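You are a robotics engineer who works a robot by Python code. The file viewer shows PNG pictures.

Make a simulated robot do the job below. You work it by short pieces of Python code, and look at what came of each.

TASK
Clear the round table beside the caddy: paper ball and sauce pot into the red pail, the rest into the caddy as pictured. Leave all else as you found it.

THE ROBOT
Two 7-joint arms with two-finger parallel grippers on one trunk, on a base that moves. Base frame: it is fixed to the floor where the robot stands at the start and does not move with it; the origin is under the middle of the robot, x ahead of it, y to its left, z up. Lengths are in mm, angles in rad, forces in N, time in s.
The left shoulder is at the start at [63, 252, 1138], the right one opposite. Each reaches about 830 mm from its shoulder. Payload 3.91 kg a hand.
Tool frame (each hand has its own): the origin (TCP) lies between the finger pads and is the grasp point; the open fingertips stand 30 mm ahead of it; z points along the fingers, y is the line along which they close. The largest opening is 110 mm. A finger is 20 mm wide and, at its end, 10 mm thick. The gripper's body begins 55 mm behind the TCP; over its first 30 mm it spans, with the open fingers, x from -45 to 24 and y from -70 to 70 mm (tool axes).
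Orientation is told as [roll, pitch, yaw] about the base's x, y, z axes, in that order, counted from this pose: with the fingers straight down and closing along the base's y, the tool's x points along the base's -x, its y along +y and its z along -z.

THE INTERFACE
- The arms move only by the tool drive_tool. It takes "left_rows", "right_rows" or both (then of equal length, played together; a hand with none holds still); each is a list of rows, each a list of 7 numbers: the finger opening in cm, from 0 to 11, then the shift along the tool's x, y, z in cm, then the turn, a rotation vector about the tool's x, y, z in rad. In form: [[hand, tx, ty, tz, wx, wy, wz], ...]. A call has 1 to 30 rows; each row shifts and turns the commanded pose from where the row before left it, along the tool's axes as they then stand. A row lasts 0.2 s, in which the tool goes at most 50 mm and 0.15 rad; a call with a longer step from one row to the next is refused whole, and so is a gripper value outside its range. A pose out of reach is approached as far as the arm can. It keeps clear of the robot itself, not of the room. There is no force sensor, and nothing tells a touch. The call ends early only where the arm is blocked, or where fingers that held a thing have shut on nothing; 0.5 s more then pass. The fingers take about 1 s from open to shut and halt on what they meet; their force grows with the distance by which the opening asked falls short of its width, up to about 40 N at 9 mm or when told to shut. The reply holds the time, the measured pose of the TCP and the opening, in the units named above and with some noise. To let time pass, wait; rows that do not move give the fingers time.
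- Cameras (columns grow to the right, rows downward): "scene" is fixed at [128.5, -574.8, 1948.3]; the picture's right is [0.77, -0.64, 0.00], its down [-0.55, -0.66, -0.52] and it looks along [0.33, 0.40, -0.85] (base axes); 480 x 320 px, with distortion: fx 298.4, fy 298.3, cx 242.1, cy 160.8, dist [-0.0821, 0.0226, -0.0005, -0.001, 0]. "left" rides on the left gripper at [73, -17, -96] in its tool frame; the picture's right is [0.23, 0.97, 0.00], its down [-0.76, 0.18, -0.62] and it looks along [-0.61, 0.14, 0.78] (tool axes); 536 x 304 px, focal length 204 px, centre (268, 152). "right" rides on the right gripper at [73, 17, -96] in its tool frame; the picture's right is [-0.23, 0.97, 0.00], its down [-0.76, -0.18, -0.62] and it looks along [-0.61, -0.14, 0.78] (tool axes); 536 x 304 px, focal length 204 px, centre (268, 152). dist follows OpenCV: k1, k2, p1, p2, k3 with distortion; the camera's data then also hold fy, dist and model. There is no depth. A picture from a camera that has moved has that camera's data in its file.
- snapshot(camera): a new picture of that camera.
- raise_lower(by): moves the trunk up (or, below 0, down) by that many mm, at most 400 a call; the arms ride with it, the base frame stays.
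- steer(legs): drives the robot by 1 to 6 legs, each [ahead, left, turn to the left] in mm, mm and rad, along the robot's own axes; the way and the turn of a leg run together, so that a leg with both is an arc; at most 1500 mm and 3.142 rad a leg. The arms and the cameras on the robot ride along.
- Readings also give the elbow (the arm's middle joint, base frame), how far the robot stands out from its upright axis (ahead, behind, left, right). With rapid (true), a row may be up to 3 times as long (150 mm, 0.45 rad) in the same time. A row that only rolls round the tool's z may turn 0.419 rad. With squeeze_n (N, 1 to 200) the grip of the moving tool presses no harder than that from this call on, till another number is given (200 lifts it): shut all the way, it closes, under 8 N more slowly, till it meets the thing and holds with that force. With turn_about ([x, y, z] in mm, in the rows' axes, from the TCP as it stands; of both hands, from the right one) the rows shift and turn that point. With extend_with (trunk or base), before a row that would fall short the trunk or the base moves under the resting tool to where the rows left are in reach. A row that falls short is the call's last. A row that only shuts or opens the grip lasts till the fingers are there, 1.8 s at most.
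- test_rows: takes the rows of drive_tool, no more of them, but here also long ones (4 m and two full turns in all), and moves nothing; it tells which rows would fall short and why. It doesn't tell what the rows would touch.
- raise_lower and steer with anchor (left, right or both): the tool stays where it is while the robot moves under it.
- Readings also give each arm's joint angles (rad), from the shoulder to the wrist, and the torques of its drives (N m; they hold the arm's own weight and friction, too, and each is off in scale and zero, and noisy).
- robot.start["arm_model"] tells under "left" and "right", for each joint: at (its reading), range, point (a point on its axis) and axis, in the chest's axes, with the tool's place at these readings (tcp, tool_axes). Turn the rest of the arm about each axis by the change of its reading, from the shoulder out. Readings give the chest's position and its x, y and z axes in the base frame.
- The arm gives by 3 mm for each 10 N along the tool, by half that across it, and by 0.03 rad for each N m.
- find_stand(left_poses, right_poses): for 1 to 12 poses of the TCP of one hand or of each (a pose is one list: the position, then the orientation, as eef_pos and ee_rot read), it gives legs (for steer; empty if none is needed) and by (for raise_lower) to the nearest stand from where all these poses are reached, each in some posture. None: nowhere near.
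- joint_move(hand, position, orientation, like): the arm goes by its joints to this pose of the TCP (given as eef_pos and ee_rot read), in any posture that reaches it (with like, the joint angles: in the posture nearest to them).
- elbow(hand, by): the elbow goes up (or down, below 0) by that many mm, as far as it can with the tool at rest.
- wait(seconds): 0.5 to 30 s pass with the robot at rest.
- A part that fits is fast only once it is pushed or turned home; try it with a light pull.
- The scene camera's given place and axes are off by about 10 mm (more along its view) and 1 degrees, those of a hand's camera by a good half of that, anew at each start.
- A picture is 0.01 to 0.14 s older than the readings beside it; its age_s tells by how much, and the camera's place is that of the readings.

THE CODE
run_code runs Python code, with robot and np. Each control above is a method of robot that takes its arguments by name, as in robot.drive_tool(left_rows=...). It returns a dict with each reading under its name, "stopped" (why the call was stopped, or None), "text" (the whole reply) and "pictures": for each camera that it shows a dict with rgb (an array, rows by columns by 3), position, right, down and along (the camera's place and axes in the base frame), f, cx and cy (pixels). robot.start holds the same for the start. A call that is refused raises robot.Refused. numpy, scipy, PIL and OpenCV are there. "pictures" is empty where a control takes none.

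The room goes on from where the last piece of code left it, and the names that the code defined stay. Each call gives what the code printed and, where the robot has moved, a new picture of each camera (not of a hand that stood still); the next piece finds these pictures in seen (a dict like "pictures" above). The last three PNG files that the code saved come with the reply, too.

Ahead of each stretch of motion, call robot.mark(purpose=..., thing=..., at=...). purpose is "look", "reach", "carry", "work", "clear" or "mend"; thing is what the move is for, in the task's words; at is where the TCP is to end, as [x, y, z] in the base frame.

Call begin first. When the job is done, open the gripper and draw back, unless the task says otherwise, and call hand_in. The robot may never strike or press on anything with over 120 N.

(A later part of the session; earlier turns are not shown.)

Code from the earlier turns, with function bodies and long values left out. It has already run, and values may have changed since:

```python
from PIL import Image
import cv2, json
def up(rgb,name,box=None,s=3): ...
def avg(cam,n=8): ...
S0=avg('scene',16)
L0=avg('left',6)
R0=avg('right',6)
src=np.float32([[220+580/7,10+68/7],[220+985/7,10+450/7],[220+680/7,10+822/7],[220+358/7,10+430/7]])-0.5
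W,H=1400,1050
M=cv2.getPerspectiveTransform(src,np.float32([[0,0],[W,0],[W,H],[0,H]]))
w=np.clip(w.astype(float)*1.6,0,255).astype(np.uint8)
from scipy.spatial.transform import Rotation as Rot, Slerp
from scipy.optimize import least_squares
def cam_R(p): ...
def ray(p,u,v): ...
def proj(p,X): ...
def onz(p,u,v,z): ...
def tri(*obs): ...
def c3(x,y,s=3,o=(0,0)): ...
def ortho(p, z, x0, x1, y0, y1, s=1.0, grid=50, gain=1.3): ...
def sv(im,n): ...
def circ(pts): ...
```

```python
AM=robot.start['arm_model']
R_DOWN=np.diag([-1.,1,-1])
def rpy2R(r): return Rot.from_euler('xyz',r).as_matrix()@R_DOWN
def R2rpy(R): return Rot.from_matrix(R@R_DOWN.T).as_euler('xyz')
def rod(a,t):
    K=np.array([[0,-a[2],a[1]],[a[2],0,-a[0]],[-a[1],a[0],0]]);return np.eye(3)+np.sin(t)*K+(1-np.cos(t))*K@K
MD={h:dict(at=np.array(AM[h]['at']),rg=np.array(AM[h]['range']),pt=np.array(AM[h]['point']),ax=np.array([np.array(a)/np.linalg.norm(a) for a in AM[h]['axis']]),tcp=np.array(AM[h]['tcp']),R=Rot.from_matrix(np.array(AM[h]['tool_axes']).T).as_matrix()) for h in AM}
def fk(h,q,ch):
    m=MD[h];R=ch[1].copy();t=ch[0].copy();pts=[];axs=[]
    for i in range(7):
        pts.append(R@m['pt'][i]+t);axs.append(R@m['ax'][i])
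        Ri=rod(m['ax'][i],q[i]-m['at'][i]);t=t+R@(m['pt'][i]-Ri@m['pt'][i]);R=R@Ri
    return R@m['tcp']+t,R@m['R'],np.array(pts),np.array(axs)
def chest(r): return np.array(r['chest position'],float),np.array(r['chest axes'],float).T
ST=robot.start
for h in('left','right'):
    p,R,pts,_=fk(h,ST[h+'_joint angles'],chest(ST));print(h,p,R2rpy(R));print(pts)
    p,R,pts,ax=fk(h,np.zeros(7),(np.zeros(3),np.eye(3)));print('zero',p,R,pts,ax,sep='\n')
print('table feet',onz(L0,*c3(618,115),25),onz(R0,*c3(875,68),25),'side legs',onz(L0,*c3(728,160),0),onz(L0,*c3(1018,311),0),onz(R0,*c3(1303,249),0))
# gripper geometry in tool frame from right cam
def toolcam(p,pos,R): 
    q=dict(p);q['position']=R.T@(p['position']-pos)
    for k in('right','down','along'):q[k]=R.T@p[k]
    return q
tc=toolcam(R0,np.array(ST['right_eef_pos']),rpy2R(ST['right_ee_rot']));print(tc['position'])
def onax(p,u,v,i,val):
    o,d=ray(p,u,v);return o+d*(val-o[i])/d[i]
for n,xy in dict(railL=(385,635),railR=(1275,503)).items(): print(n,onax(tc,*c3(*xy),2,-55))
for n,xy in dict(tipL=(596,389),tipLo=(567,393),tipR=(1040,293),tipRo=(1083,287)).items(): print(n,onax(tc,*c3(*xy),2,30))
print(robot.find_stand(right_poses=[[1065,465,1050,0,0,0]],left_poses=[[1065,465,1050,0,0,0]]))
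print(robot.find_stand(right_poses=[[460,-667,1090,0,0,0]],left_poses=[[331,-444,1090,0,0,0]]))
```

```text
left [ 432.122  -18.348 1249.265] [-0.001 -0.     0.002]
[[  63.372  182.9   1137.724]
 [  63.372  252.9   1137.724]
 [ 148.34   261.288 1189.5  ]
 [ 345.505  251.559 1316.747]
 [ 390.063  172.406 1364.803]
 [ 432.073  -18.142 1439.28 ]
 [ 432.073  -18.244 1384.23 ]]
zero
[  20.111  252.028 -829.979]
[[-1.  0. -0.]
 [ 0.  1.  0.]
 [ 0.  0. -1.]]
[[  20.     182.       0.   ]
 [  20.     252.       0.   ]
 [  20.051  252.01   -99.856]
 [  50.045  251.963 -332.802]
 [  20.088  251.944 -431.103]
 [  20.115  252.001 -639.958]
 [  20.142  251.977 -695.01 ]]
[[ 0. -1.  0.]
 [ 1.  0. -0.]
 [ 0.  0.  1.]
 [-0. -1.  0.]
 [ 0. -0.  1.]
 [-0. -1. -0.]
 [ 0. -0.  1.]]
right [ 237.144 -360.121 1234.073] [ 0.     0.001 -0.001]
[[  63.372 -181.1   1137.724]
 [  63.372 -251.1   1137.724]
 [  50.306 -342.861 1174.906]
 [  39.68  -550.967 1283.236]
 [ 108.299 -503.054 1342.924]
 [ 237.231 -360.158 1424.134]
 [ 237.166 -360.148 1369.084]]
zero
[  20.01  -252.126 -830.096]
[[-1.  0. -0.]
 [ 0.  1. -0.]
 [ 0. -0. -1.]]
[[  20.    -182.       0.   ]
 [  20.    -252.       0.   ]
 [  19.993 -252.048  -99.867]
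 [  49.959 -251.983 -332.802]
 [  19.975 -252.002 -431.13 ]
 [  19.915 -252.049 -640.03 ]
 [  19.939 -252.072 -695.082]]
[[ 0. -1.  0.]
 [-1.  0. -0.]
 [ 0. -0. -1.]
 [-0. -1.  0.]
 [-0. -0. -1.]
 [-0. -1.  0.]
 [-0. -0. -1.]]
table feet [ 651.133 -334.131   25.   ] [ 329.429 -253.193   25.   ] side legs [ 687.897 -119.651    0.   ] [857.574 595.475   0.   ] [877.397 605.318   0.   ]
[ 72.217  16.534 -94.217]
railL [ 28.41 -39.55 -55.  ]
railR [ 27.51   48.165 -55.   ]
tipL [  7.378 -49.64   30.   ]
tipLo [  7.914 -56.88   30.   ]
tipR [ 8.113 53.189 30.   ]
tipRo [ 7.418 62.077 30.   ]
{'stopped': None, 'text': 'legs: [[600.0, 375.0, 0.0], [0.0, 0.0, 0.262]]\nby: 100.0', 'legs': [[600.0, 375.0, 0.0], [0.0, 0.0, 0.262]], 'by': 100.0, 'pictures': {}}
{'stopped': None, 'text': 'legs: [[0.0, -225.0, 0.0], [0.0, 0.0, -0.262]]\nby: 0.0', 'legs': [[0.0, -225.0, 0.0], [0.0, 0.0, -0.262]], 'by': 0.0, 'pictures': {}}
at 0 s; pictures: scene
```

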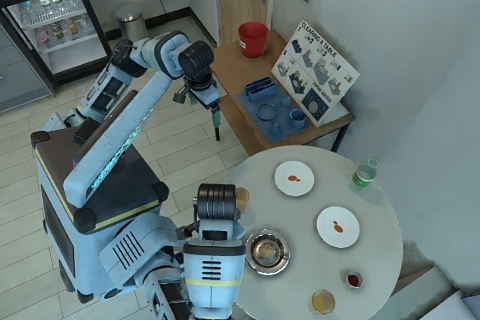

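```python
def ik(h,p,R,ch,q0,w0=0.02,marg=0.05):
    m=MD[h];lo=m['rg'][:,0]+marg;hi=m['rg'][:,1]-marg;q=np.clip(np.array(q0,float),lo,hi)
    for it in range(60):
        pp,RR,pts,ax=fk(h,q,ch)
        e=np.r_[(p-pp)/300,Rot.from_matrix(R@RR.T).as_rotvec()]
        if np.linalg.norm(e)<1e-3:break
        J=np.r_[np.cross(ax,pp-pts).T/300,ax.T]
        free=np.ones(7)
        for k in range(3):
            Jf=J*free;dq=Jf.T@np.linalg.solve(Jf@Jf.T+w0**2*np.eye(6),e)
            bad=((q<=lo)&(dq<0))|((q>=hi)&(dq>0))
            if not bad.any():break
            free[bad]=0
        n=np.abs(dq).max()
        if n>.4:dq*=.4/n
        q=np.clip(q+dq,lo,hi)
    return q,np.linalg.norm(e)
CUR=dict(ST);VIEWS=[]
def upd(r,show=True):
    global CUR
    CUR={**CUR,**{k:v for k,v in r.items() if k not in('pictures',)}}
    if show:
        print('t',r.get('time'),'stopped',r.get('stopped'),'base',r.get('robot x, y, heading'),'chest',r.get('chest position'))
        for h in('left','right'): print(' ',h,r[h+'_eef_pos'],r[h+'_ee_rot'],'gap',r[h+'_finger_gap'],'elb',r[h+'_elbow'],'q',r[h+'_joint angles'])
    return r
def pose(h): return np.array(CUR[h+'_eef_pos'],float),rpy2R(CUR[h+'_ee_rot'])
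def avg(cam,n=4):
    rs=[robot.snapshot(camera=cam) for i in range(n)];fr=[r['pictures'][cam] for r in rs]
    p=dict(fr[-1]); p['rgb']=np.clip(np.mean([f['rgb'].astype(float) for f in fr],0)+.5,0,255).astype(np.uint8)
    for k in('position','right','down','along'):p[k]=np.mean([f[k] for f in fr],0)
    p['cam']=cam
    return p
r=robot.snapshot(camera='right');print(r['text']);print(r['pictures']['right']['position'])
r=robot.snapshot(camera='right');print(r['pictures']['right']['position'])
robot.mark(purpose='reach',thing='paper ball and sauce pot',at=[236,-360,1345])
r=upd(robot.raise_lower(by=110));print(r['text'])
S1=avg('scene',8);L1=avg('left');R1=avg('right')
```

```text
taken
[ 164.4 -343.6 1329.5]
[ 164.4 -343.6 1329.5]
t 1.9 stopped None base [2.9, 0.3, 0.002] chest [-12.3, -0.9, 1260.1]
  left [435.1, -19.6, 1356.2] [0.0, 0.005, 0.001] gap 110.0 elb [300.3, 223.6, 1405.8] q [2.149, 0.002, -1.3, 1.052, 1.861, -2.009, 1.18]
  right [239.4, -362.3, 1342.4] [-0.003, 0.003, -0.001] gap 110.0 elb [11.9, -539.9, 1424.7] q [0.237, 2.046, 0.579, 2.077, -0.791, 1.861, -2.398]
time: 1.9
left_eef_pos: [435.1, -19.6, 1356.2]
left_ee_rot: [0.0, 0.005, 0.001]
left_finger_gap: 110.0
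left_joint angles: [2.149, 0.002, -1.3, 1.052, 1.861, -2.009, 1.18]
left_joint torques: [15.66, 2.73, 6.69, -0.23, 0.25, -0.1, -0.14]
left_elbow: [300.3, 223.6, 1405.8]
right_eef_pos: [239.4, -362.3, 1342.4]
right_ee_rot: [-0.003, 0.003, -0.001]
right_finger_gap: 110.0
right_joint angles: [0.237, 2.046, 0.579, 2.077, -0.791, 1.861, -2.398]
right_joint torques: [3.49, 9.83, 4.88, -4.26, 0.14, 0.17, 0.1]
right_elbow: [11.9, -539.9, 1424.7]
trunk travel left (down, up): [-511.0, 3.0]
robot x, y, heading: [2.9, 0.3, 0.002]
stands out: [483.0, 280.0, 313.0, 621.0]
chest position: [-12.3, -0.9, 1260.1]
chest axes: [[0.9912, 0.0001, -0.1322], [-0.0001, 1.0, 0.0001], [0.1322, -0.0001, 0.9912]]
at 2 s; pictures: scene, right, left
```

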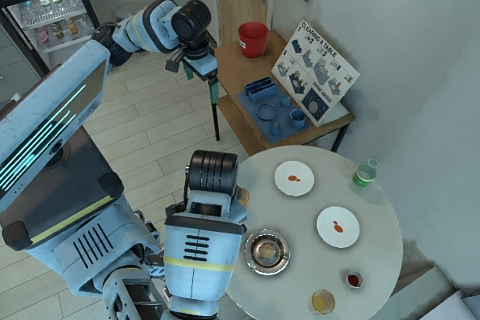

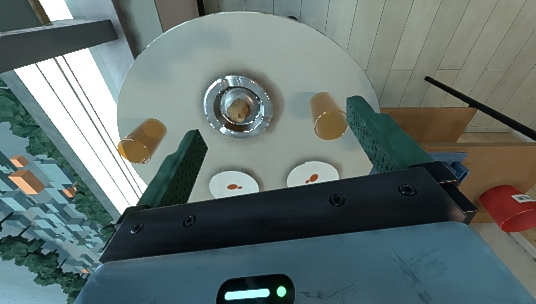

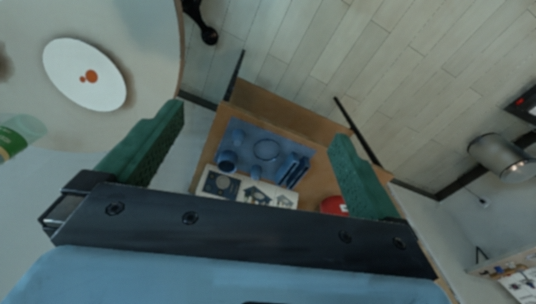

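```python
up(R1['rgb'],'a.png',(100,0,400,210),5);up(L1['rgb'],'b.png',(0,0,360,230),4);up(S1['rgb'],'c.png',None,3)
```

```text
at 2 s; pictures: a.png, b.png, c.png
```

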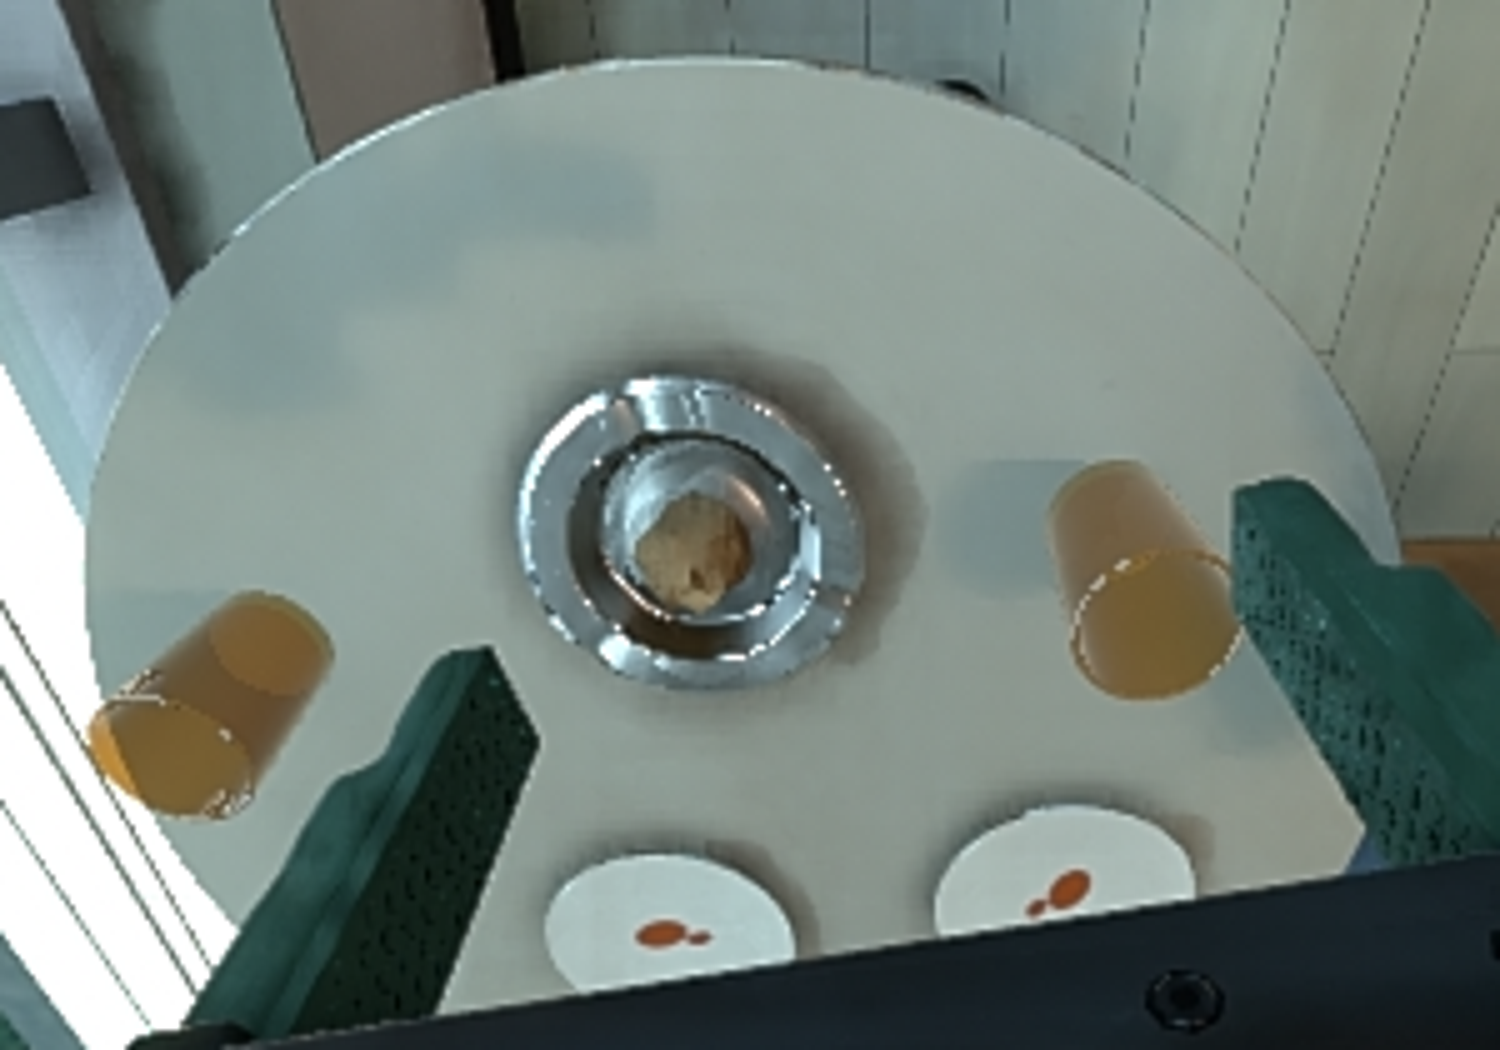

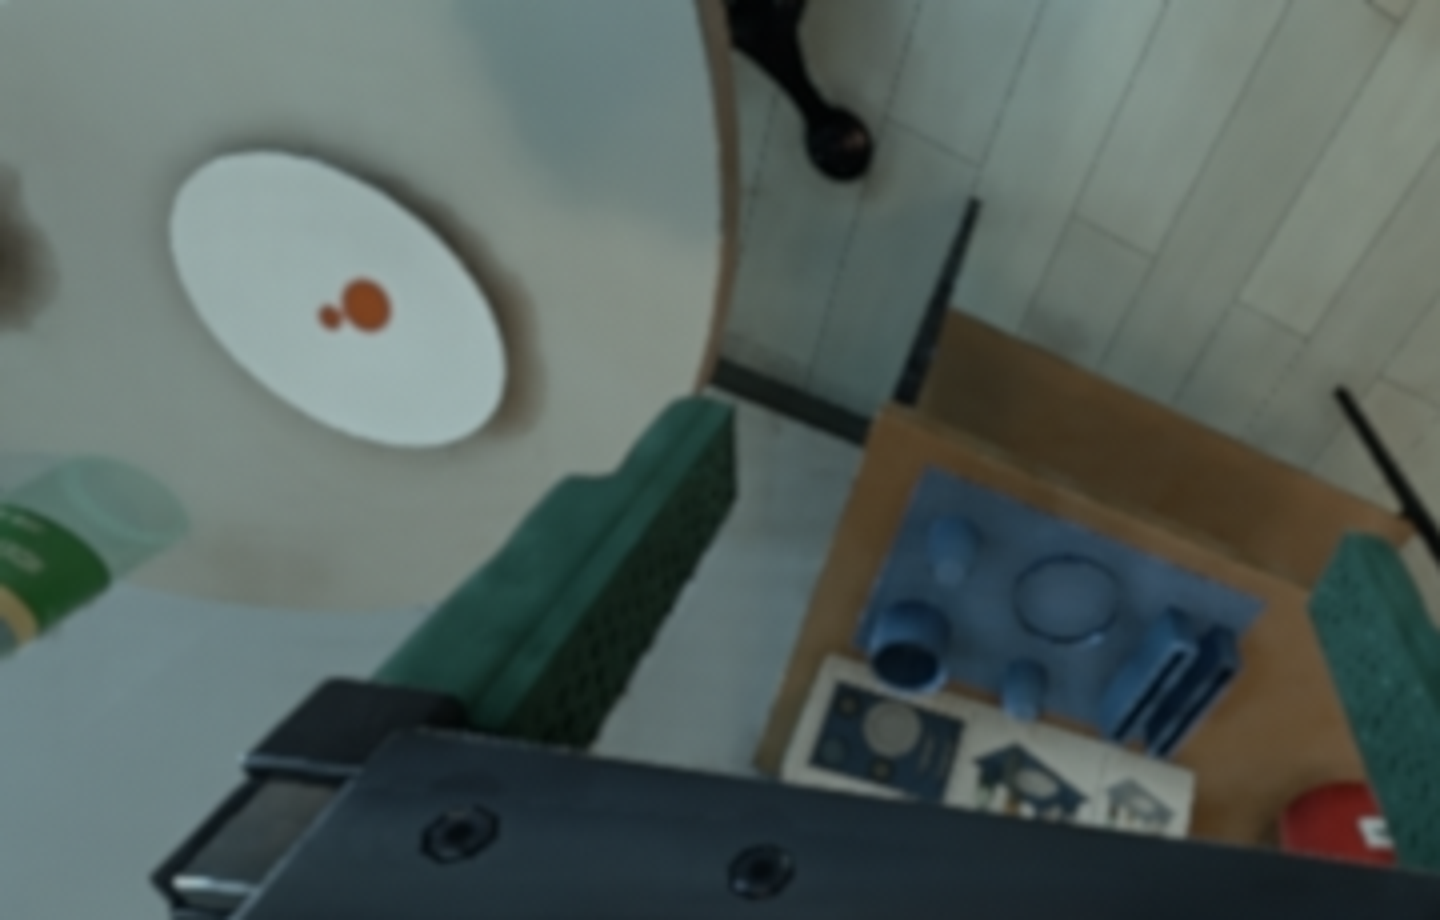

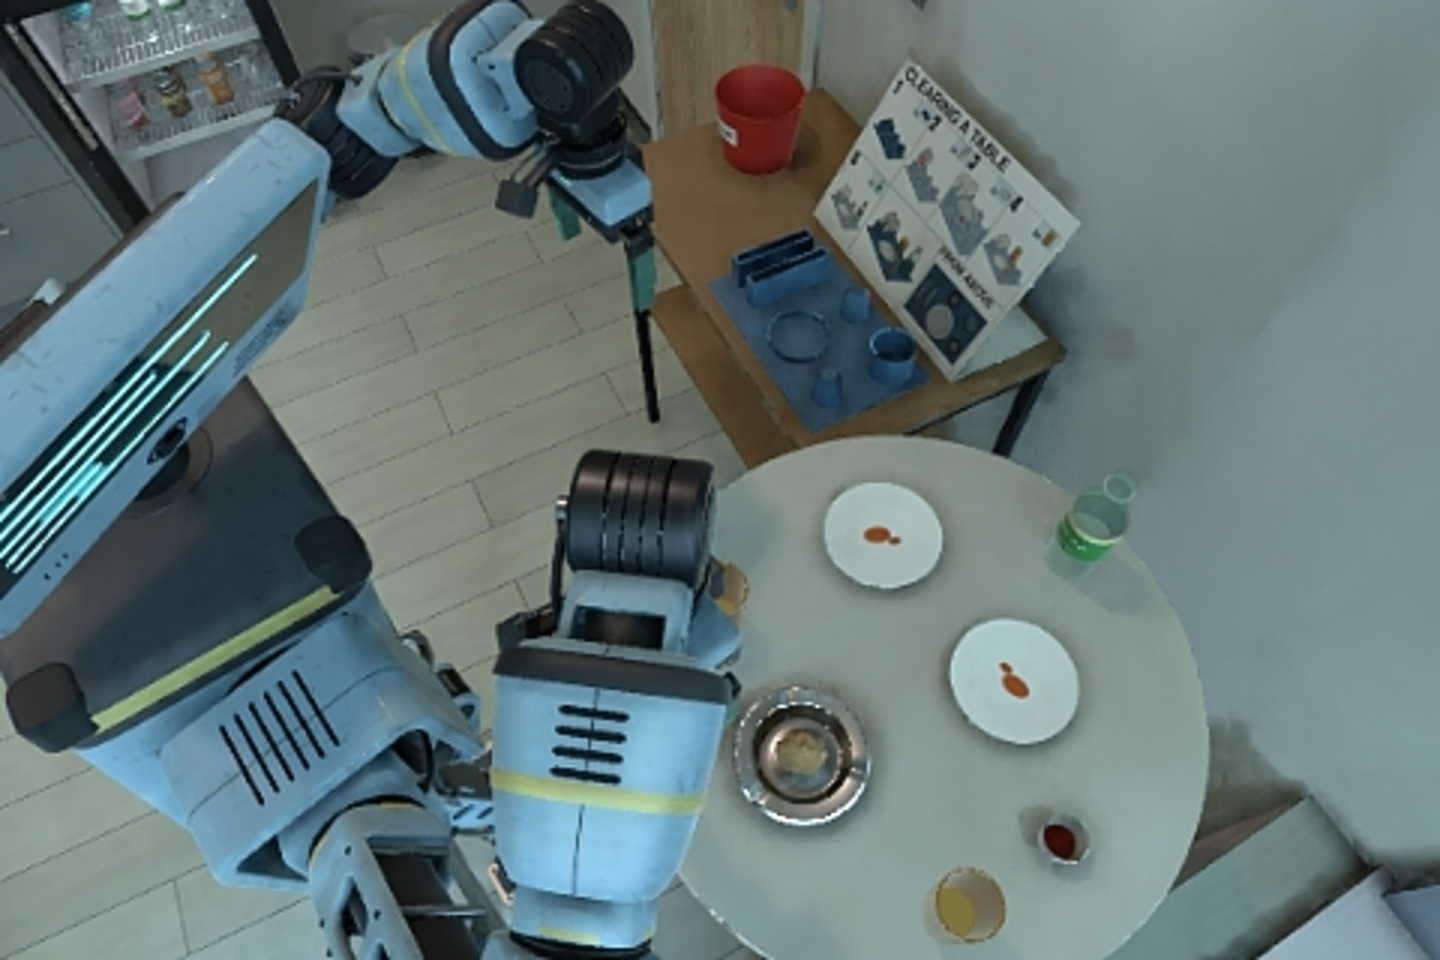

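```python
from scipy.ndimage import map_coordinates, gaussian_filter
V=dict(S=S1,L0=L0,R0=R0,L1=L1,R1=R1)
for k,c in dict(S='scene',L0='left',L1='left',R0='right',R1='right').items():V[k]['cam']=c
CAL={c:np.zeros(6) for c in('scene','left','right')}
def corr(p,cal=None,cam=None,extra=None):
    c=(cal or CAL)[cam or p['cam']]
    if extra is not None:c=c+extra
    R=Rot.from_matrix(cam_R(p)).as_matrix();q=dict(p)
    q['position']=p['position']+R.T@c[:3];R2=Rot.from_rotvec(c[3:]).as_matrix()@R
    q['right'],q['down'],q['along']=R2;return q
def C(k): return corr(V[k],extra=VN.get(k))
VN={}
PO={};PT={};CO={};CI={}
def addpt(n,**obs):
    PO.setdefault(n,{}).update(obs)
    if len(PO[n])>1:PT[n]=tri(*[(C(k),*uv) for k,uv in PO[n].items()])[0]
def blob(k,uv,r):
    im=V[k]['rgb'].astype(float);w=np.clip(im[...,0]-im[...,2]-10,0,None)
    Y,X=np.mgrid[:w.shape[0],:w.shape[1]];u,v=uv
    for i in range(3):
        m=w*((X-u)**2+(Y-v)**2<r*r);u,v=(m*X).sum()/m.sum(),(m*Y).sum()/m.sum()
    return (u,v)
def cpts(c,a): return np.c_[c[0]+c[3]*np.cos(a),c[1]+c[3]*np.sin(a),np.full(len(a),c[2])]
def edges(k,c,rng=3,n=60,thr=6,keep=None,sign=0):
    p=C(k);a=np.linspace(0,2*np.pi,n,endpoint=False);uv=proj(p,cpts(c,a));t=proj(p,cpts(c,a+.01))-uv
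    nr=np.c_[t[:,1],-t[:,0]];nr/=np.linalg.norm(nr,axis=1)[:,None]
    nr*=np.sign(((uv-proj(p,c[:3]))*nr).sum(1))[:,None]
    im=gaussian_filter(p['rgb'].astype(float),(.6,.6,0));s=np.arange(-rng,rng+.01,.1);out=[]
    for q,d in zip(uv,nr):
        if not(rng<q[0]<im.shape[1]-rng-1 and rng<q[1]<im.shape[0]-rng-1):continue
        if keep and not keep(*q):continue
        L=q+s[:,None]*d;pr=np.array([map_coordinates(im[...,i],[L[:,1],L[:,0]],order=3,prefilter=False) for i in range(3)])
        g=np.gradient(pr,.1,axis=1);g=np.linalg.norm(g,axis=0)/1.73 if sign==0 else sign*g.mean(0);i=g.argmax()
        if 2<i<len(s)-3 and g[i]>thr:out.append(L[i])
    return np.array(out)
def rays(p,uv):
    uv=np.asarray(uv,float)
    if p.get('dist') is not None:
        K=np.array([[p['f'],0,p['cx']],[0,p['fy'],p['cy']],[0,0,1]]);xy=cv2.undistortPoints(uv[:,None].copy(),K,np.array(p['dist']))[:,0]
    else:xy=(uv-[p['cx'],p['cy']])/p['f']
    return np.c_[xy,np.ones(len(xy))]@cam_R(p)
def cres(p,c,uv):
    d=rays(p,uv);X=p['position']+d*((c[2]-p['position'][2])/d[:,2])[:,None]
    a=np.arctan2(X[:,1]-c[1],X[:,0]-c[0]);q=proj(p,cpts(c,a));t=proj(p,cpts(c,a+.001))-q;t/=np.linalg.norm(t,axis=1)[:,None]
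    return (uv-q)[:,0]*t[:,1]-(uv-q)[:,1]*t[:,0]
TC={'right':toolcam(R0,np.array(ST['right_eef_pos']),rpy2R(ST['right_ee_rot'])),'left':toolcam(L0,np.array(ST['left_eef_pos']),rpy2R(ST['left_ee_rot']))}
FO={'right':[((10,-55,30),c3(494,647,5,(100,0))),((-10,-55,30),c3(540,740,5,(100,0))),((10,55,30),c3(1233,490,5,(100,0))),((-10,55,30),c3(1233,610,5,(100,0)))],
    'left':[((10,-55,30),c3(735,403,4)),((-10,-55,30),c3(738,495,4)),((10,55,30),c3(1345,535,4)),((-10,55,30),c3(1308,607,4))]}
def ba(fing=0.0,show=True):
    cams=list(CAL);pn=list(PT);cn=list(CO);vn=[k for k in V if k!='S']
    x0=np.concatenate([CAL[c] for c in cams]+[VN.get(k,np.zeros(6)) for k in vn]+[PT[n] for n in pn]+[CI[n] for n in cn]).astype(float)
    def un(x):
        i=18+6*len(vn);j=i+3*len(pn)
        return {c:x[6*a:6*a+6] for a,c in enumerate(cams)},{k:x[18+6*a:24+6*a] for a,k in enumerate(vn)},{n:x[i+3*a:i+3*a+3] for a,n in enumerate(pn)},{n:x[j+4*a:j+4*a+4] for a,n in enumerate(cn)}
    def f(x,rep=False):
        cal,ve,pt,ci=un(x);ps={k:corr(V[k],cal,extra=ve.get(k)) for k in V};o=[]
        for c in cams:o.append(cal[c]/(np.array([8,8,14,.012,.012,.012])*(1 if c=='scene' else .55)))
        for k in vn:o.append(ve[k]/np.array([.5,.5,.5,.0015,.0015,.0015]))
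        for n in pn:
            e=np.array([proj(ps[k],pt[n])[0]-uv for k,uv in PO[n].items()]);o.append(e.ravel()/.45)
            if rep:print(n,pt[n].round(1),dict(zip(PO[n],np.linalg.norm(e,axis=1).round(1).tolist())))
        for n in cn:
            es={k:cres(ps[k],ci[n],uv) for k,uv in CO[n].items()}
            for e in es.values():o.append(np.tanh(e/1.5)*1.5/.4*min(1,np.sqrt(8/len(e))))
            if rep:print(n,ci[n].round(1),{k:(len(e),round(float(np.median(abs(e))),2)) for k,e in es.items()})
        for h in FO:
            e=proj(corr(TC[h],cal,h),[a for a,b in FO[h]])-[b for a,b in FO[h]];e=e.reshape(-1,2,2).mean(1);o.append(e.ravel()*fing)
            if rep:print(h,'finger res',e.ravel().round(1))
        return np.concatenate(o)
    s=least_squares(f,x0,loss='soft_l1',f_scale=2,x_scale='jac',max_nfev=25);cal,ve,pt,ci=un(s.x)
    CAL.update(cal);VN.update(ve);PT.update(pt);CI.update(ci)
    if show:f(s.x,True);print(CAL,s.cost)
addpt('stA',S=blob('S',(293,178),8),L0=blob('L0',(40,102),16),L1=blob('L1',(89,76),13),R1=blob('R1',(312,178),10))
addpt('stB',S=blob('S',(337,227),8),R1=blob('R1',(233,186),10))
s12=lambda x,y:c3(x,y,12,(225,65))
addpt('cNR',S=s12(550,958),L0=c3(683,402),L1=c3(925,463,4))
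addpt('cNL',S=s12(133,353),L0=c3(968,512),L1=c3(1268,604,4),R0=c3(1472,515))
addpt('cFR',S=s12(1030,742),L0=c3(622,540),L1=c3(853,645,4))
addpt('leg',S=c3(655,421),L0=c3(1018,309),L1=c3(1339,388,4),R0=c3(1301,248),R1=(424.5,77))
addpt('postBR',S=s12(1108,752),L1=c3(833,655,4),L0=c3(600,548))
ba(show=False)
CI['tab']=np.array([478,-462,1051,310.]);CO['tab']={}
CO['tab']['S']=np.array([c3(x,y,6,(220,140)) for x,y in [(175,100),(450,30),(680,68),(960,275),(1098,650),(1018,945),(890,1078),(170,1065),(95,985)]])
CO['tab']['R0']=np.array([c3(x,y) for x,y in [(232,400),(255,285),(345,175),(445,108),(700,55),(900,85),(1100,200),(1215,385),(260,530)]])
CO['tab']['R1']=np.array([c3(x,y,5,(100,0)) for x,y in [(85,560),(170,297),(315,165),(500,83),(680,57),(990,103),(1235,250),(1335,358),(1402,540),(240,930)]])
CO['tab']['L1']=np.array([c3(x,y,4) for x,y in [(697,10),(720,200),(714,310),(350,610),(150,590)]])
CI['plA']=np.array([560,-322,1070,66.]);CI['plB']=np.array([548,-531,1070,66.]);CI['ash']=np.array([328,-448,1080,66.])
ba(show=False)
CI['plA'][:3]=PT['stA'];CI['plB'][:3]=PT['stB']
def gr(k): return (lambda u,v:v<212-(u-128)*0.149-4) if V[k]['cam']=='right' else ((lambda u,v:v<182+(u-100)*.135-4) if V[k]['cam']=='left' else None)
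for it in range(2):
    CO['plA']={k:edges(k,CI['plA'],6-3*it,keep=gr(k),sign=-1) for k in('S','L0','L1','R1')}
    CO['plB']={k:edges(k,CI['plB'],6-3*it,keep=gr(k),sign=-1) for k in('S','R1')}
    ba(show=it)
ba(1.0)
```

```text
stA [ 559.5 -322.8 1060.1] {'S': 0.2, 'L0': 0.1, 'L1': 0.2, 'R1': 0.1}
stB [ 542.  -536.1 1062.4] {'S': 0.2, 'R1': 0.2}
cNR [713.5 -71.5 829.6] {'S': 0.1, 'L0': 0.7, 'L1': 0.8}
cNL [781.8 259.4 841.6] {'S': 0.3, 'L0': 0.2, 'L1': 0.1, 'R0': 0.5}
cFR [ 926.1 -119.6  832. ] {'S': 0.1, 'L0': 0.3, 'L1': 0.5}
leg [858.9 609.2 -12.9] {'S': 0.2, 'L0': 0.5, 'L1': 0.2, 'R0': 0.4, 'R1': 0.4}
postBR [ 946.2 -142.1  831. ] {'S': 0.0, 'L1': 0.9, 'L0': 0.8}
tab [ 469.5 -463.6 1055.4  303.6] {'S': (9, 0.16), 'R0': (9, 0.43), 'R1': (10, 0.29), 'L1': (5, 0.29)}
plA [ 561.8 -325.5 1066.6   66.3] {'S': (60, 0.25), 'L0': (41, 0.15), 'L1': (60, 0.12), 'R1': (31, 0.11)}
plB [ 543.3 -532.7 1069.2   65.6] {'S': (60, 0.11), 'R1': (34, 0.1)}
right finger res [0.6 1.9 7.6 0. ]
left finger res [-7.6 -3.6  3.1 -3.4]
{'scene': array([ 4.972, -3.607,  8.385,  0.008,  0.004, -0.007]), 'left': array([ 5.014, -0.988,  3.479,  0.   , -0.004, -0.006]), 'right': array([-4.956,  1.104, -3.424, -0.013, -0.001, -0.002])} 40.78782005868173
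stA [ 551.5 -320.1 1070.8] {'S': 0.2, 'L0': 0.1, 'L1': 0.1, 'R1': 0.1}
stB [ 534.4 -530.4 1073.2] {'S': 0.2, 'R1': 0.2}
cNR [703.4 -71.9 842.8] {'S': 0.1, 'L0': 0.6, 'L1': 0.7}
cNL [773.9 258.2 849.6] {'S': 0.2, 'L0': 0.3, 'L1': 0.1, 'R0': 0.5}
cFR [ 913.8 -118.7  844.7] {'S': 0.1, 'L0': 0.3, 'L1': 0.5}
leg [852.4 611.1  -7.8] {'S': 0.3, 'L0': 0.4, 'L1': 0.2, 'R0': 0.5, 'R1': 0.4}
postBR [ 933.7 -141.   843.8] {'S': 0.1, 'L1': 0.9, 'L0': 0.8}
tab [ 462.6 -459.  1066.7  299.2] {'S': (9, 0.15), 'R0': (9, 0.66), 'R1': (10, 0.21), 'L1': (5, 0.27)}
plA [ 553.8 -322.7 1077.4   65.4] {'S': (60, 0.24), 'L0': (41, 0.15), 'L1': (60, 0.13), 'R1': (31, 0.11)}
plB [ 535.6 -527.  1080.1   64.7] {'S': (60, 0.11), 'R1': (34, 0.11)}
right finger res [ 0.2  0.3  0.2 -0.3]
left finger res [-0.6  0.7  0.3 -0.9]
{'scene': array([ 0.275, -5.86 , 11.375,  0.008,  0.005, -0.007]), 'left': array([ 3.752, -2.297, -5.538,  0.001, -0.007, -0.004]), 'right': array([ -2.425,   3.201, -10.034,  -0.016,  -0.001,  -0.001])} 44.413533456113974
at 2 s; pictures: none, as the robot has not moved
```

```python
print('mullion',tri((C('R0'),*c3(288,130)),(C('R1'),*c3(92,190,5,(100,0)))),tri((C('R0'),*c3(260,68)),(C('R1'),*c3(50,98,5,(100,0)))))
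print('fridge',onz(C('S'),*c3(165,255),0),onz(C('S'),*c3(335,185),0),'bin',onz(C('S'),*c3(410,140),0),'corner',onz(C('S'),*c3(570,50),0),onz(C('S'),*c3(645,145),0))
def base(): return np.array(CUR['robot x, y, heading'],float)
def Rz(a): return rod([0,0,1],a)
def chest_at(b):
    b0=base();c,R=chest(CUR);D=Rz(b[2]-b0[2]);return D@(c-np.r_[b0[:2],0])+np.r_[b[:2],0],D@R
def leg(b0,b1):
    d=Rz(-b0[2])[:2,:2]@(np.array(b1[:2])-b0[:2]);t=b1[2]-b0[2]
    if abs(t)>1e-4:d=np.linalg.solve(np.array([[np.sin(t),np.cos(t)-1],[1-np.cos(t),np.sin(t)]])/t,d)
    return [float(d[0]),float(d[1]),float(t)]
def drive(*bs,**kw):
    L=[];b=base()
    for t in bs:L.append(leg(b,t));b=np.array(t,float)
    return upd(robot.steer(legs=L,**kw))
D2=np.pi/180
def ori(yaw,tilt=0,roll=0):
    # fingers lean from straight down by tilt toward the azimuth yaw; then roll about the tool z (deg)
    return Rz(yaw*D2)@rod([0,1,0],-tilt*D2)@R_DOWN@Rz(roll*D2)
def dense(p0,R0_,wps,blend=40):
    Ps=[np.array(p0,float)]+[np.array(w[0],float) for w in wps];Rs=[R0_]
    for w in wps:Rs.append(Rs[-1] if w[1] is None else w[1])
    P=[Ps[0]];Q=[Rot.from_matrix(Rs[0]).as_quat()]
    for i in range(len(wps)):
        rv=Rot.from_matrix(Rs[i].T@Rs[i+1]).as_rotvec();n=max(1,int(np.hypot(np.linalg.norm(Ps[i+1]-Ps[i]),300*np.linalg.norm(rv))))
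        s=np.arange(1,n+1)/n;P+=list(Ps[i]+s[:,None]*(Ps[i+1]-Ps[i]));Q+=list((Rot.from_matrix(Rs[i])*Rot.from_rotvec(s[:,None]*rv)).as_quat())
    P=np.array(P);Q=np.array(Q)
    for i in range(1,len(Q)):
        if Q[i]@Q[i-1]<0:Q[i]*=-1
    X=np.c_[P,Q];Y=X.copy()
    for i in range(len(X)):
        k=min(blend,i,len(X)-1-i);Y[i]=X[i-k:i+k+1].mean(0)
    return Y[:,:3],Rot.from_quat(Y[:,3:])
def sample(P,Q,v=42,w=.135,n=None):
    c=np.r_[0,np.cumsum(np.maximum(np.linalg.norm(np.diff(P,axis=0),axis=1)/v,(Q[:-1].inv()*Q[1:]).magnitude()/w)+1e-9)]
    def prof(n):
        i=np.arange(n);return np.minimum(1,np.minimum((i+1)/2.2,(n-i)/2.8))
    if n is None:
        n=1
        while prof(n).sum()<c[-1]:n+=1
    s=np.clip(np.r_[0,np.cumsum(prof(n))]/prof(n).sum()*c[-1],0,c[-1])
    return np.array([np.interp(s,c,P[:,k]) for k in range(3)]).T,Slerp(c,Q)(s)
GAP={'left':110.,'right':110.}
def mkrows(P,Q,g):
    R=Q.as_matrix();return [[float(g[i]/10),*map(float,R[i].T@(P[i+1]-P[i])/10),*map(float,(Q[i].inv()*Q[i+1]).as_rotvec())] for i in range(len(P)-1)]
def plan(W,G={},v=42,w=.135,blend=40,gspan=(0,.7)):
    Dn={h:dense(*pose(h),W[h],blend) for h in W};n=max(len(sample(*Dn[h],v,w)[0])-1 for h in W);out={};paths={}
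    for h in W:
        P,Q=sample(*Dn[h],v,w,n);f=np.clip((np.arange(1,n+1)/n-gspan[0])/(gspan[1]-gspan[0]),0,1);g1=G.get(h,GAP[h]);g=GAP[h]+(g1-GAP[h])*f
        last=GAP[h]
        for i in range(n):
            if g[i]!=g1 and(abs(g[i]-last)<3.2 or abs(g1-g[i])<3.2):g[i]=last
            last=g[i]
        out[h+'_rows']=mkrows(P,Q,g);paths[h]=(P,Q)
    return out,paths
def simq(h,P,Q,ch=None,q=None,show=True):
    ch=ch or chest(CUR);q=np.array(CUR[h+'_joint angles']) if q is None else q;worst=0;qs=[]
    for p,R in zip(P,Q.as_matrix()):q,e=ik(h,p,R,ch,q,marg=.0);worst=max(worst,e);qs.append(q)
    if show:print(h,'sim err',round(worst,4),'q',q.round(2),'elbow',fk(h,q,ch)[2][3].round())
    return qs
def go(W,G={},test=False,kw={},show=True,**k):
    rows,paths=plan(W,G,**k);n=len(next(iter(rows.values())))
    if test:
        tr={}
        for h,(P,Q) in paths.items():
            idx=np.unique(np.linspace(0,n,min(n,30)+1).round().astype(int));tr[h+'_rows']=mkrows(P[idx],Q[idx],[G.get(h,GAP[h])]*40);simq(h,P,Q)
        print(n,'rows:',robot.test_rows(**tr)['text']);return
    nc=int(np.ceil(n/30));m=int(np.ceil(n/nc))
    for i in range(0,n,m):
        r=upd(robot.drive_tool(**{a:b[i:i+m] for a,b in rows.items()},**kw),False)
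        for h in W:GAP[h]=rows[h+'_rows'][i:i+m][-1][0]*10
        if r['stopped']:break
    if show or r['stopped']:upd(r)
    for h,(P,Q) in paths.items():
        p,R=pose(h);print(' miss',h,(p-P[-1]).round(1),round(float((Q[-1].inv()*Rot.from_matrix(R)).magnitude()),3))
    return r
def grip(h,g,sq=None):
    kw={} if sq is None else dict(squeeze_n=sq)
    r=upd(robot.drive_tool(**{h+'_rows':[[g/10,0,0,0,0,0,0]]},**kw),False);GAP[h]=g;print('grip',h,r[h+'_finger_gap'],r[h+'_eef_pos'],r['stopped']);return r
for b in([10,-110,-.35],[20,-120,-.35],[10,-130,-.4]):
    ch=chest_at(b)
    for h,p,R in(('left',[328,-445,1090],ori(-60,0)),('right',[455,-665,1090],ori(-30,0))):
        p0,R0_,_,_=fk(h,CUR[h+'_joint angles'],ch)
        simq(h,*sample(*dense(p0,R0_,[(np.add(p,[0,0,110]),R),(p,R)])),ch)
```

```text
mullion (array([ 155.128, -894.432,  628.982]), [1.3, 1.3]) (array([  97.995, -915.151,  584.331]), [0.8, 0.8])
fridge [  66.555 2112.891    0.   ] [ 626.419 2038.306    0.   ] bin [ 925.86  2072.891    0.   ] corner [1628.007 2136.499    0.   ] [1509.036 1520.519   -0.   ]
left sim err 0.1479 q [ 1.87 -0.4  -1.78  0.85  1.87 -1.47  0.61] elbow [ 321. -124. 1300.]
right sim err 0.0466 q [-1.15  2.57  0.98  0.92 -1.12  1.36 -2.74] elbow [ 140. -598. 1324.]
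left sim err 0.0417 q [ 1.76 -0.4  -1.57  0.93  1.63 -1.58  0.64] elbow [ 333. -136. 1274.]
right sim err 0.0137 q [-1.15  2.57  0.99  0.95 -1.12  1.38 -2.71] elbow [ 150. -608. 1324.]
left sim err 0.0008 q [ 1.74 -0.29 -1.55  1.04  1.59 -1.6   0.69] elbow [ 348. -137. 1270.]
right sim err 0.1025 q [-1.15  2.57  1.05  1.04 -1.18  1.34 -2.65] elbow [ 116. -623. 1326.]
at 2 s; pictures: none, as the robot has not moved
```

```python
rng_=np.random.default_rng(0)
def margin(h,q): m=MD[h]['rg'];return float(np.minimum(q-m[:,0],m[:,1]-q).min())
def sols(h,p,R,ch=None,n=60,show=True,reg=True):
    ch=ch or chest(CUR);m=MD[h]['rg'];out=[]
    for i in range(n):
        q0=rng_.uniform(m[:,0],m[:,1])
        if reg:q0[1]=rng_.uniform(0,1.2);q0[0]=rng_.uniform(0,2)
        q,e=ik(h,np.array(p,float),R,ch,q0)
        if e<2e-3 and all(np.abs(q-o).max()>.35 for o in out) and(not reg or q[1]<1.55):out.append(q)
    out.sort(key=lambda q:-margin(h,q))
    if show:
        for q in out[:int(show) if show>1 else 8]:print('  ',q.round(2),'m',round(margin(h,q),2),'elb',fk(h,q,ch)[2][3].round())
    return out
B1=[15,-125,-.38];ch=chest_at(B1)
print('right');_=sols('right',[455,-665,1090],ori(-30),ch)
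print('left');_=sols('left',[328,-445,1090],ori(-70,10),ch)
```

```text
right
   [ 1.87  0.51 -1.91  0.82  1.86 -1.48  0.41] m 0.52 elb [ 153. -602. 1298.]
   [ 1.7   0.53 -1.47  0.82  1.51 -1.64  0.43] m 0.37 elb [ 152. -606. 1260.]
   [ 1.8   0.53 -1.71  0.82 -1.45  1.56 -2.71] m 0.29 elb [ 152. -606. 1281.]
   [ 1.93  0.49 -2.08  0.82 -1.14  1.43 -2.75] m 0.25 elb [ 155. -597. 1312.]
   [ 1.56  0.49 -1.09  0.82  1.19 -1.78  0.4 ] m 0.23 elb [ 158. -600. 1228.]
   [ 1.96 -0.19  2.18  0.82  0.99  1.37  2.79] m 0.21 elb [ 240. -448. 1326.]
   [ 1.72 -0.25  1.53  0.82  1.59  1.62  2.72] m 0.15 elb [ 251. -434. 1266.]
   [ 1.46  0.42 -0.77  0.82 -2.24  1.89 -2.81] m 0.12 elb [ 167. -586. 1203.]
left
   [ 1.71 -0.23 -1.52  1.22  1.46 -1.48  0.62] m 0.17 elb [ 368. -110. 1263.]
   [ 1.63 -0.24 -1.41  1.22 -1.8   1.57 -2.54] m 0.16 elb [ 365. -112. 1238.]
   [ 1.89 -0.24 -1.74  1.22 -1.42  1.29 -2.53] m 0.16 elb [ 361. -111. 1312.]
   [ 1.41 -0.3  -1.14  1.22  1.01 -1.78  0.51] m 0.1 elb [ 344. -122. 1180.]
   [ 1.32 -0.35 -1.02  1.22 -2.29  1.87 -2.7 ] m 0.05 elb [ 328. -129. 1158.]
   [ 2.19 -0.35 -2.13  1.22  2.24 -0.98  0.47] m 0.05 elb [ 317. -125. 1386.]
at 2 s; pictures: none, as the robot has not moved
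```

```python
robot.mark(purpose='reach',thing='sauce pot',at=[455,-665,1230])
r=drive(B1)
def shot(name,*cams,n=3):
    for c in cams:V[c[0].upper()+name]=avg(c,n)
shot('2','left','right')
s=sols('right',[455,-665,1230],ori(-30))
qt,e=ik('right',np.array([455,-665,1220.]),ori(-30,8),chest(CUR),[1.85,.53,-1.47,.82,1.51,-1.7,.43]);print(qt,e)
q0=np.array(CUR['right_joint angles'])
for t in np.linspace(0,1,9):
    p,R,pts,_=fk('right',q0+(qt-q0)*t,chest(CUR));print(p.round(),pts[3].round())
```

```text
t 4.2 stopped None base [12.4, -122.3, -0.381] chest [-2.6, -119.0, 1261.0]
  left [407.7, -302.2, 1358.1] [0.0, -0.003, -0.377] gap 110.0 elb [376.4, -28.2, 1412.9] q [2.152, 0.0, -1.3, 1.051, 1.859, -2.009, 1.178]
  right [98.5, -547.9, 1344.4] [-0.003, 0.002, -0.379] gap 110.0 elb [-180.1, -633.3, 1424.4] q [0.243, 2.042, 0.579, 2.079, -0.789, 1.862, -2.395]
   [ 1.99 -0.11  1.69  0.52 -1.79 -1.78 -0.27] m 0.23 elb [ 224. -472. 1350.]
   [ 1.9  -0.1   1.3   0.52  1.73  1.88  2.87] m 0.13 elb [ 228. -476. 1331.]
   [ 1.91  0.38 -1.36  0.52 -1.73  1.88 -2.86] m 0.13 elb [ 177. -565. 1331.]
   [ 1.91  0.38 -1.36  0.52  1.41 -1.88  0.28] m 0.13 elb [ 177. -565. 1331.]
   [ 2.08  0.36 -2.07  0.52 -1.09  1.71 -2.89] m 0.11 elb [ 171. -558. 1364.]
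   [ 2.06 -0.09  1.97  0.52  1.08  1.71  2.9 ] m 0.1 elb [ 219. -474. 1365.]
   [ 1.85 -0.09  1.12  0.52 -1.23 -1.93 -0.26] m 0.08 elb [ 229. -479. 1321.]
   [ 2.16 -0.01  2.5   0.52 -2.57 -1.6  -0.15] m 0.06 elb [ 205. -487. 1386.]
[ 1.909  0.554 -1.461  0.874  1.503 -1.727  0.461] 7.220986228864123e-05
[  99. -548. 1344.] [-178. -632. 1426.]
[ 157. -543. 1389.] [-199. -653. 1365.]
[ 203. -609. 1473.] [-192. -671. 1304.]
[ 240. -739. 1510.] [-158. -685. 1253.]
[ 301. -859. 1457.] [-103. -692. 1221.]
[ 389. -899. 1350.] [ -36. -689. 1213.]
[ 462. -849. 1251.] [  33. -675. 1230.]
[ 485. -755. 1202.] [  94. -648. 1269.]
[ 455. -665. 1220.] [ 139. -607. 1323.]
at 4 s; pictures: scene, right, left
```

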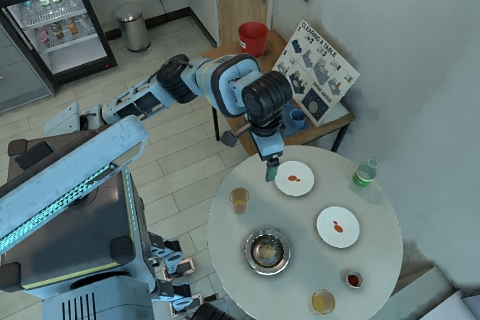

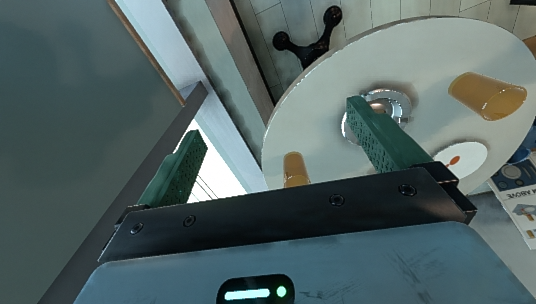

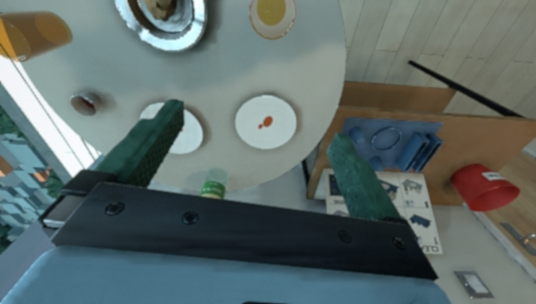

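```python
S2=avg('scene',8)
up(V['R2']['rgb'],'a.png',(60,0,536,230),3.3);up(V['L2']['rgb'],'b.png',(0,0,536,260),3);up(S2['rgb'],'c.png',(120,140,410,320),5)
```

```text
at 4 s; pictures: a.png, b.png, c.png
```

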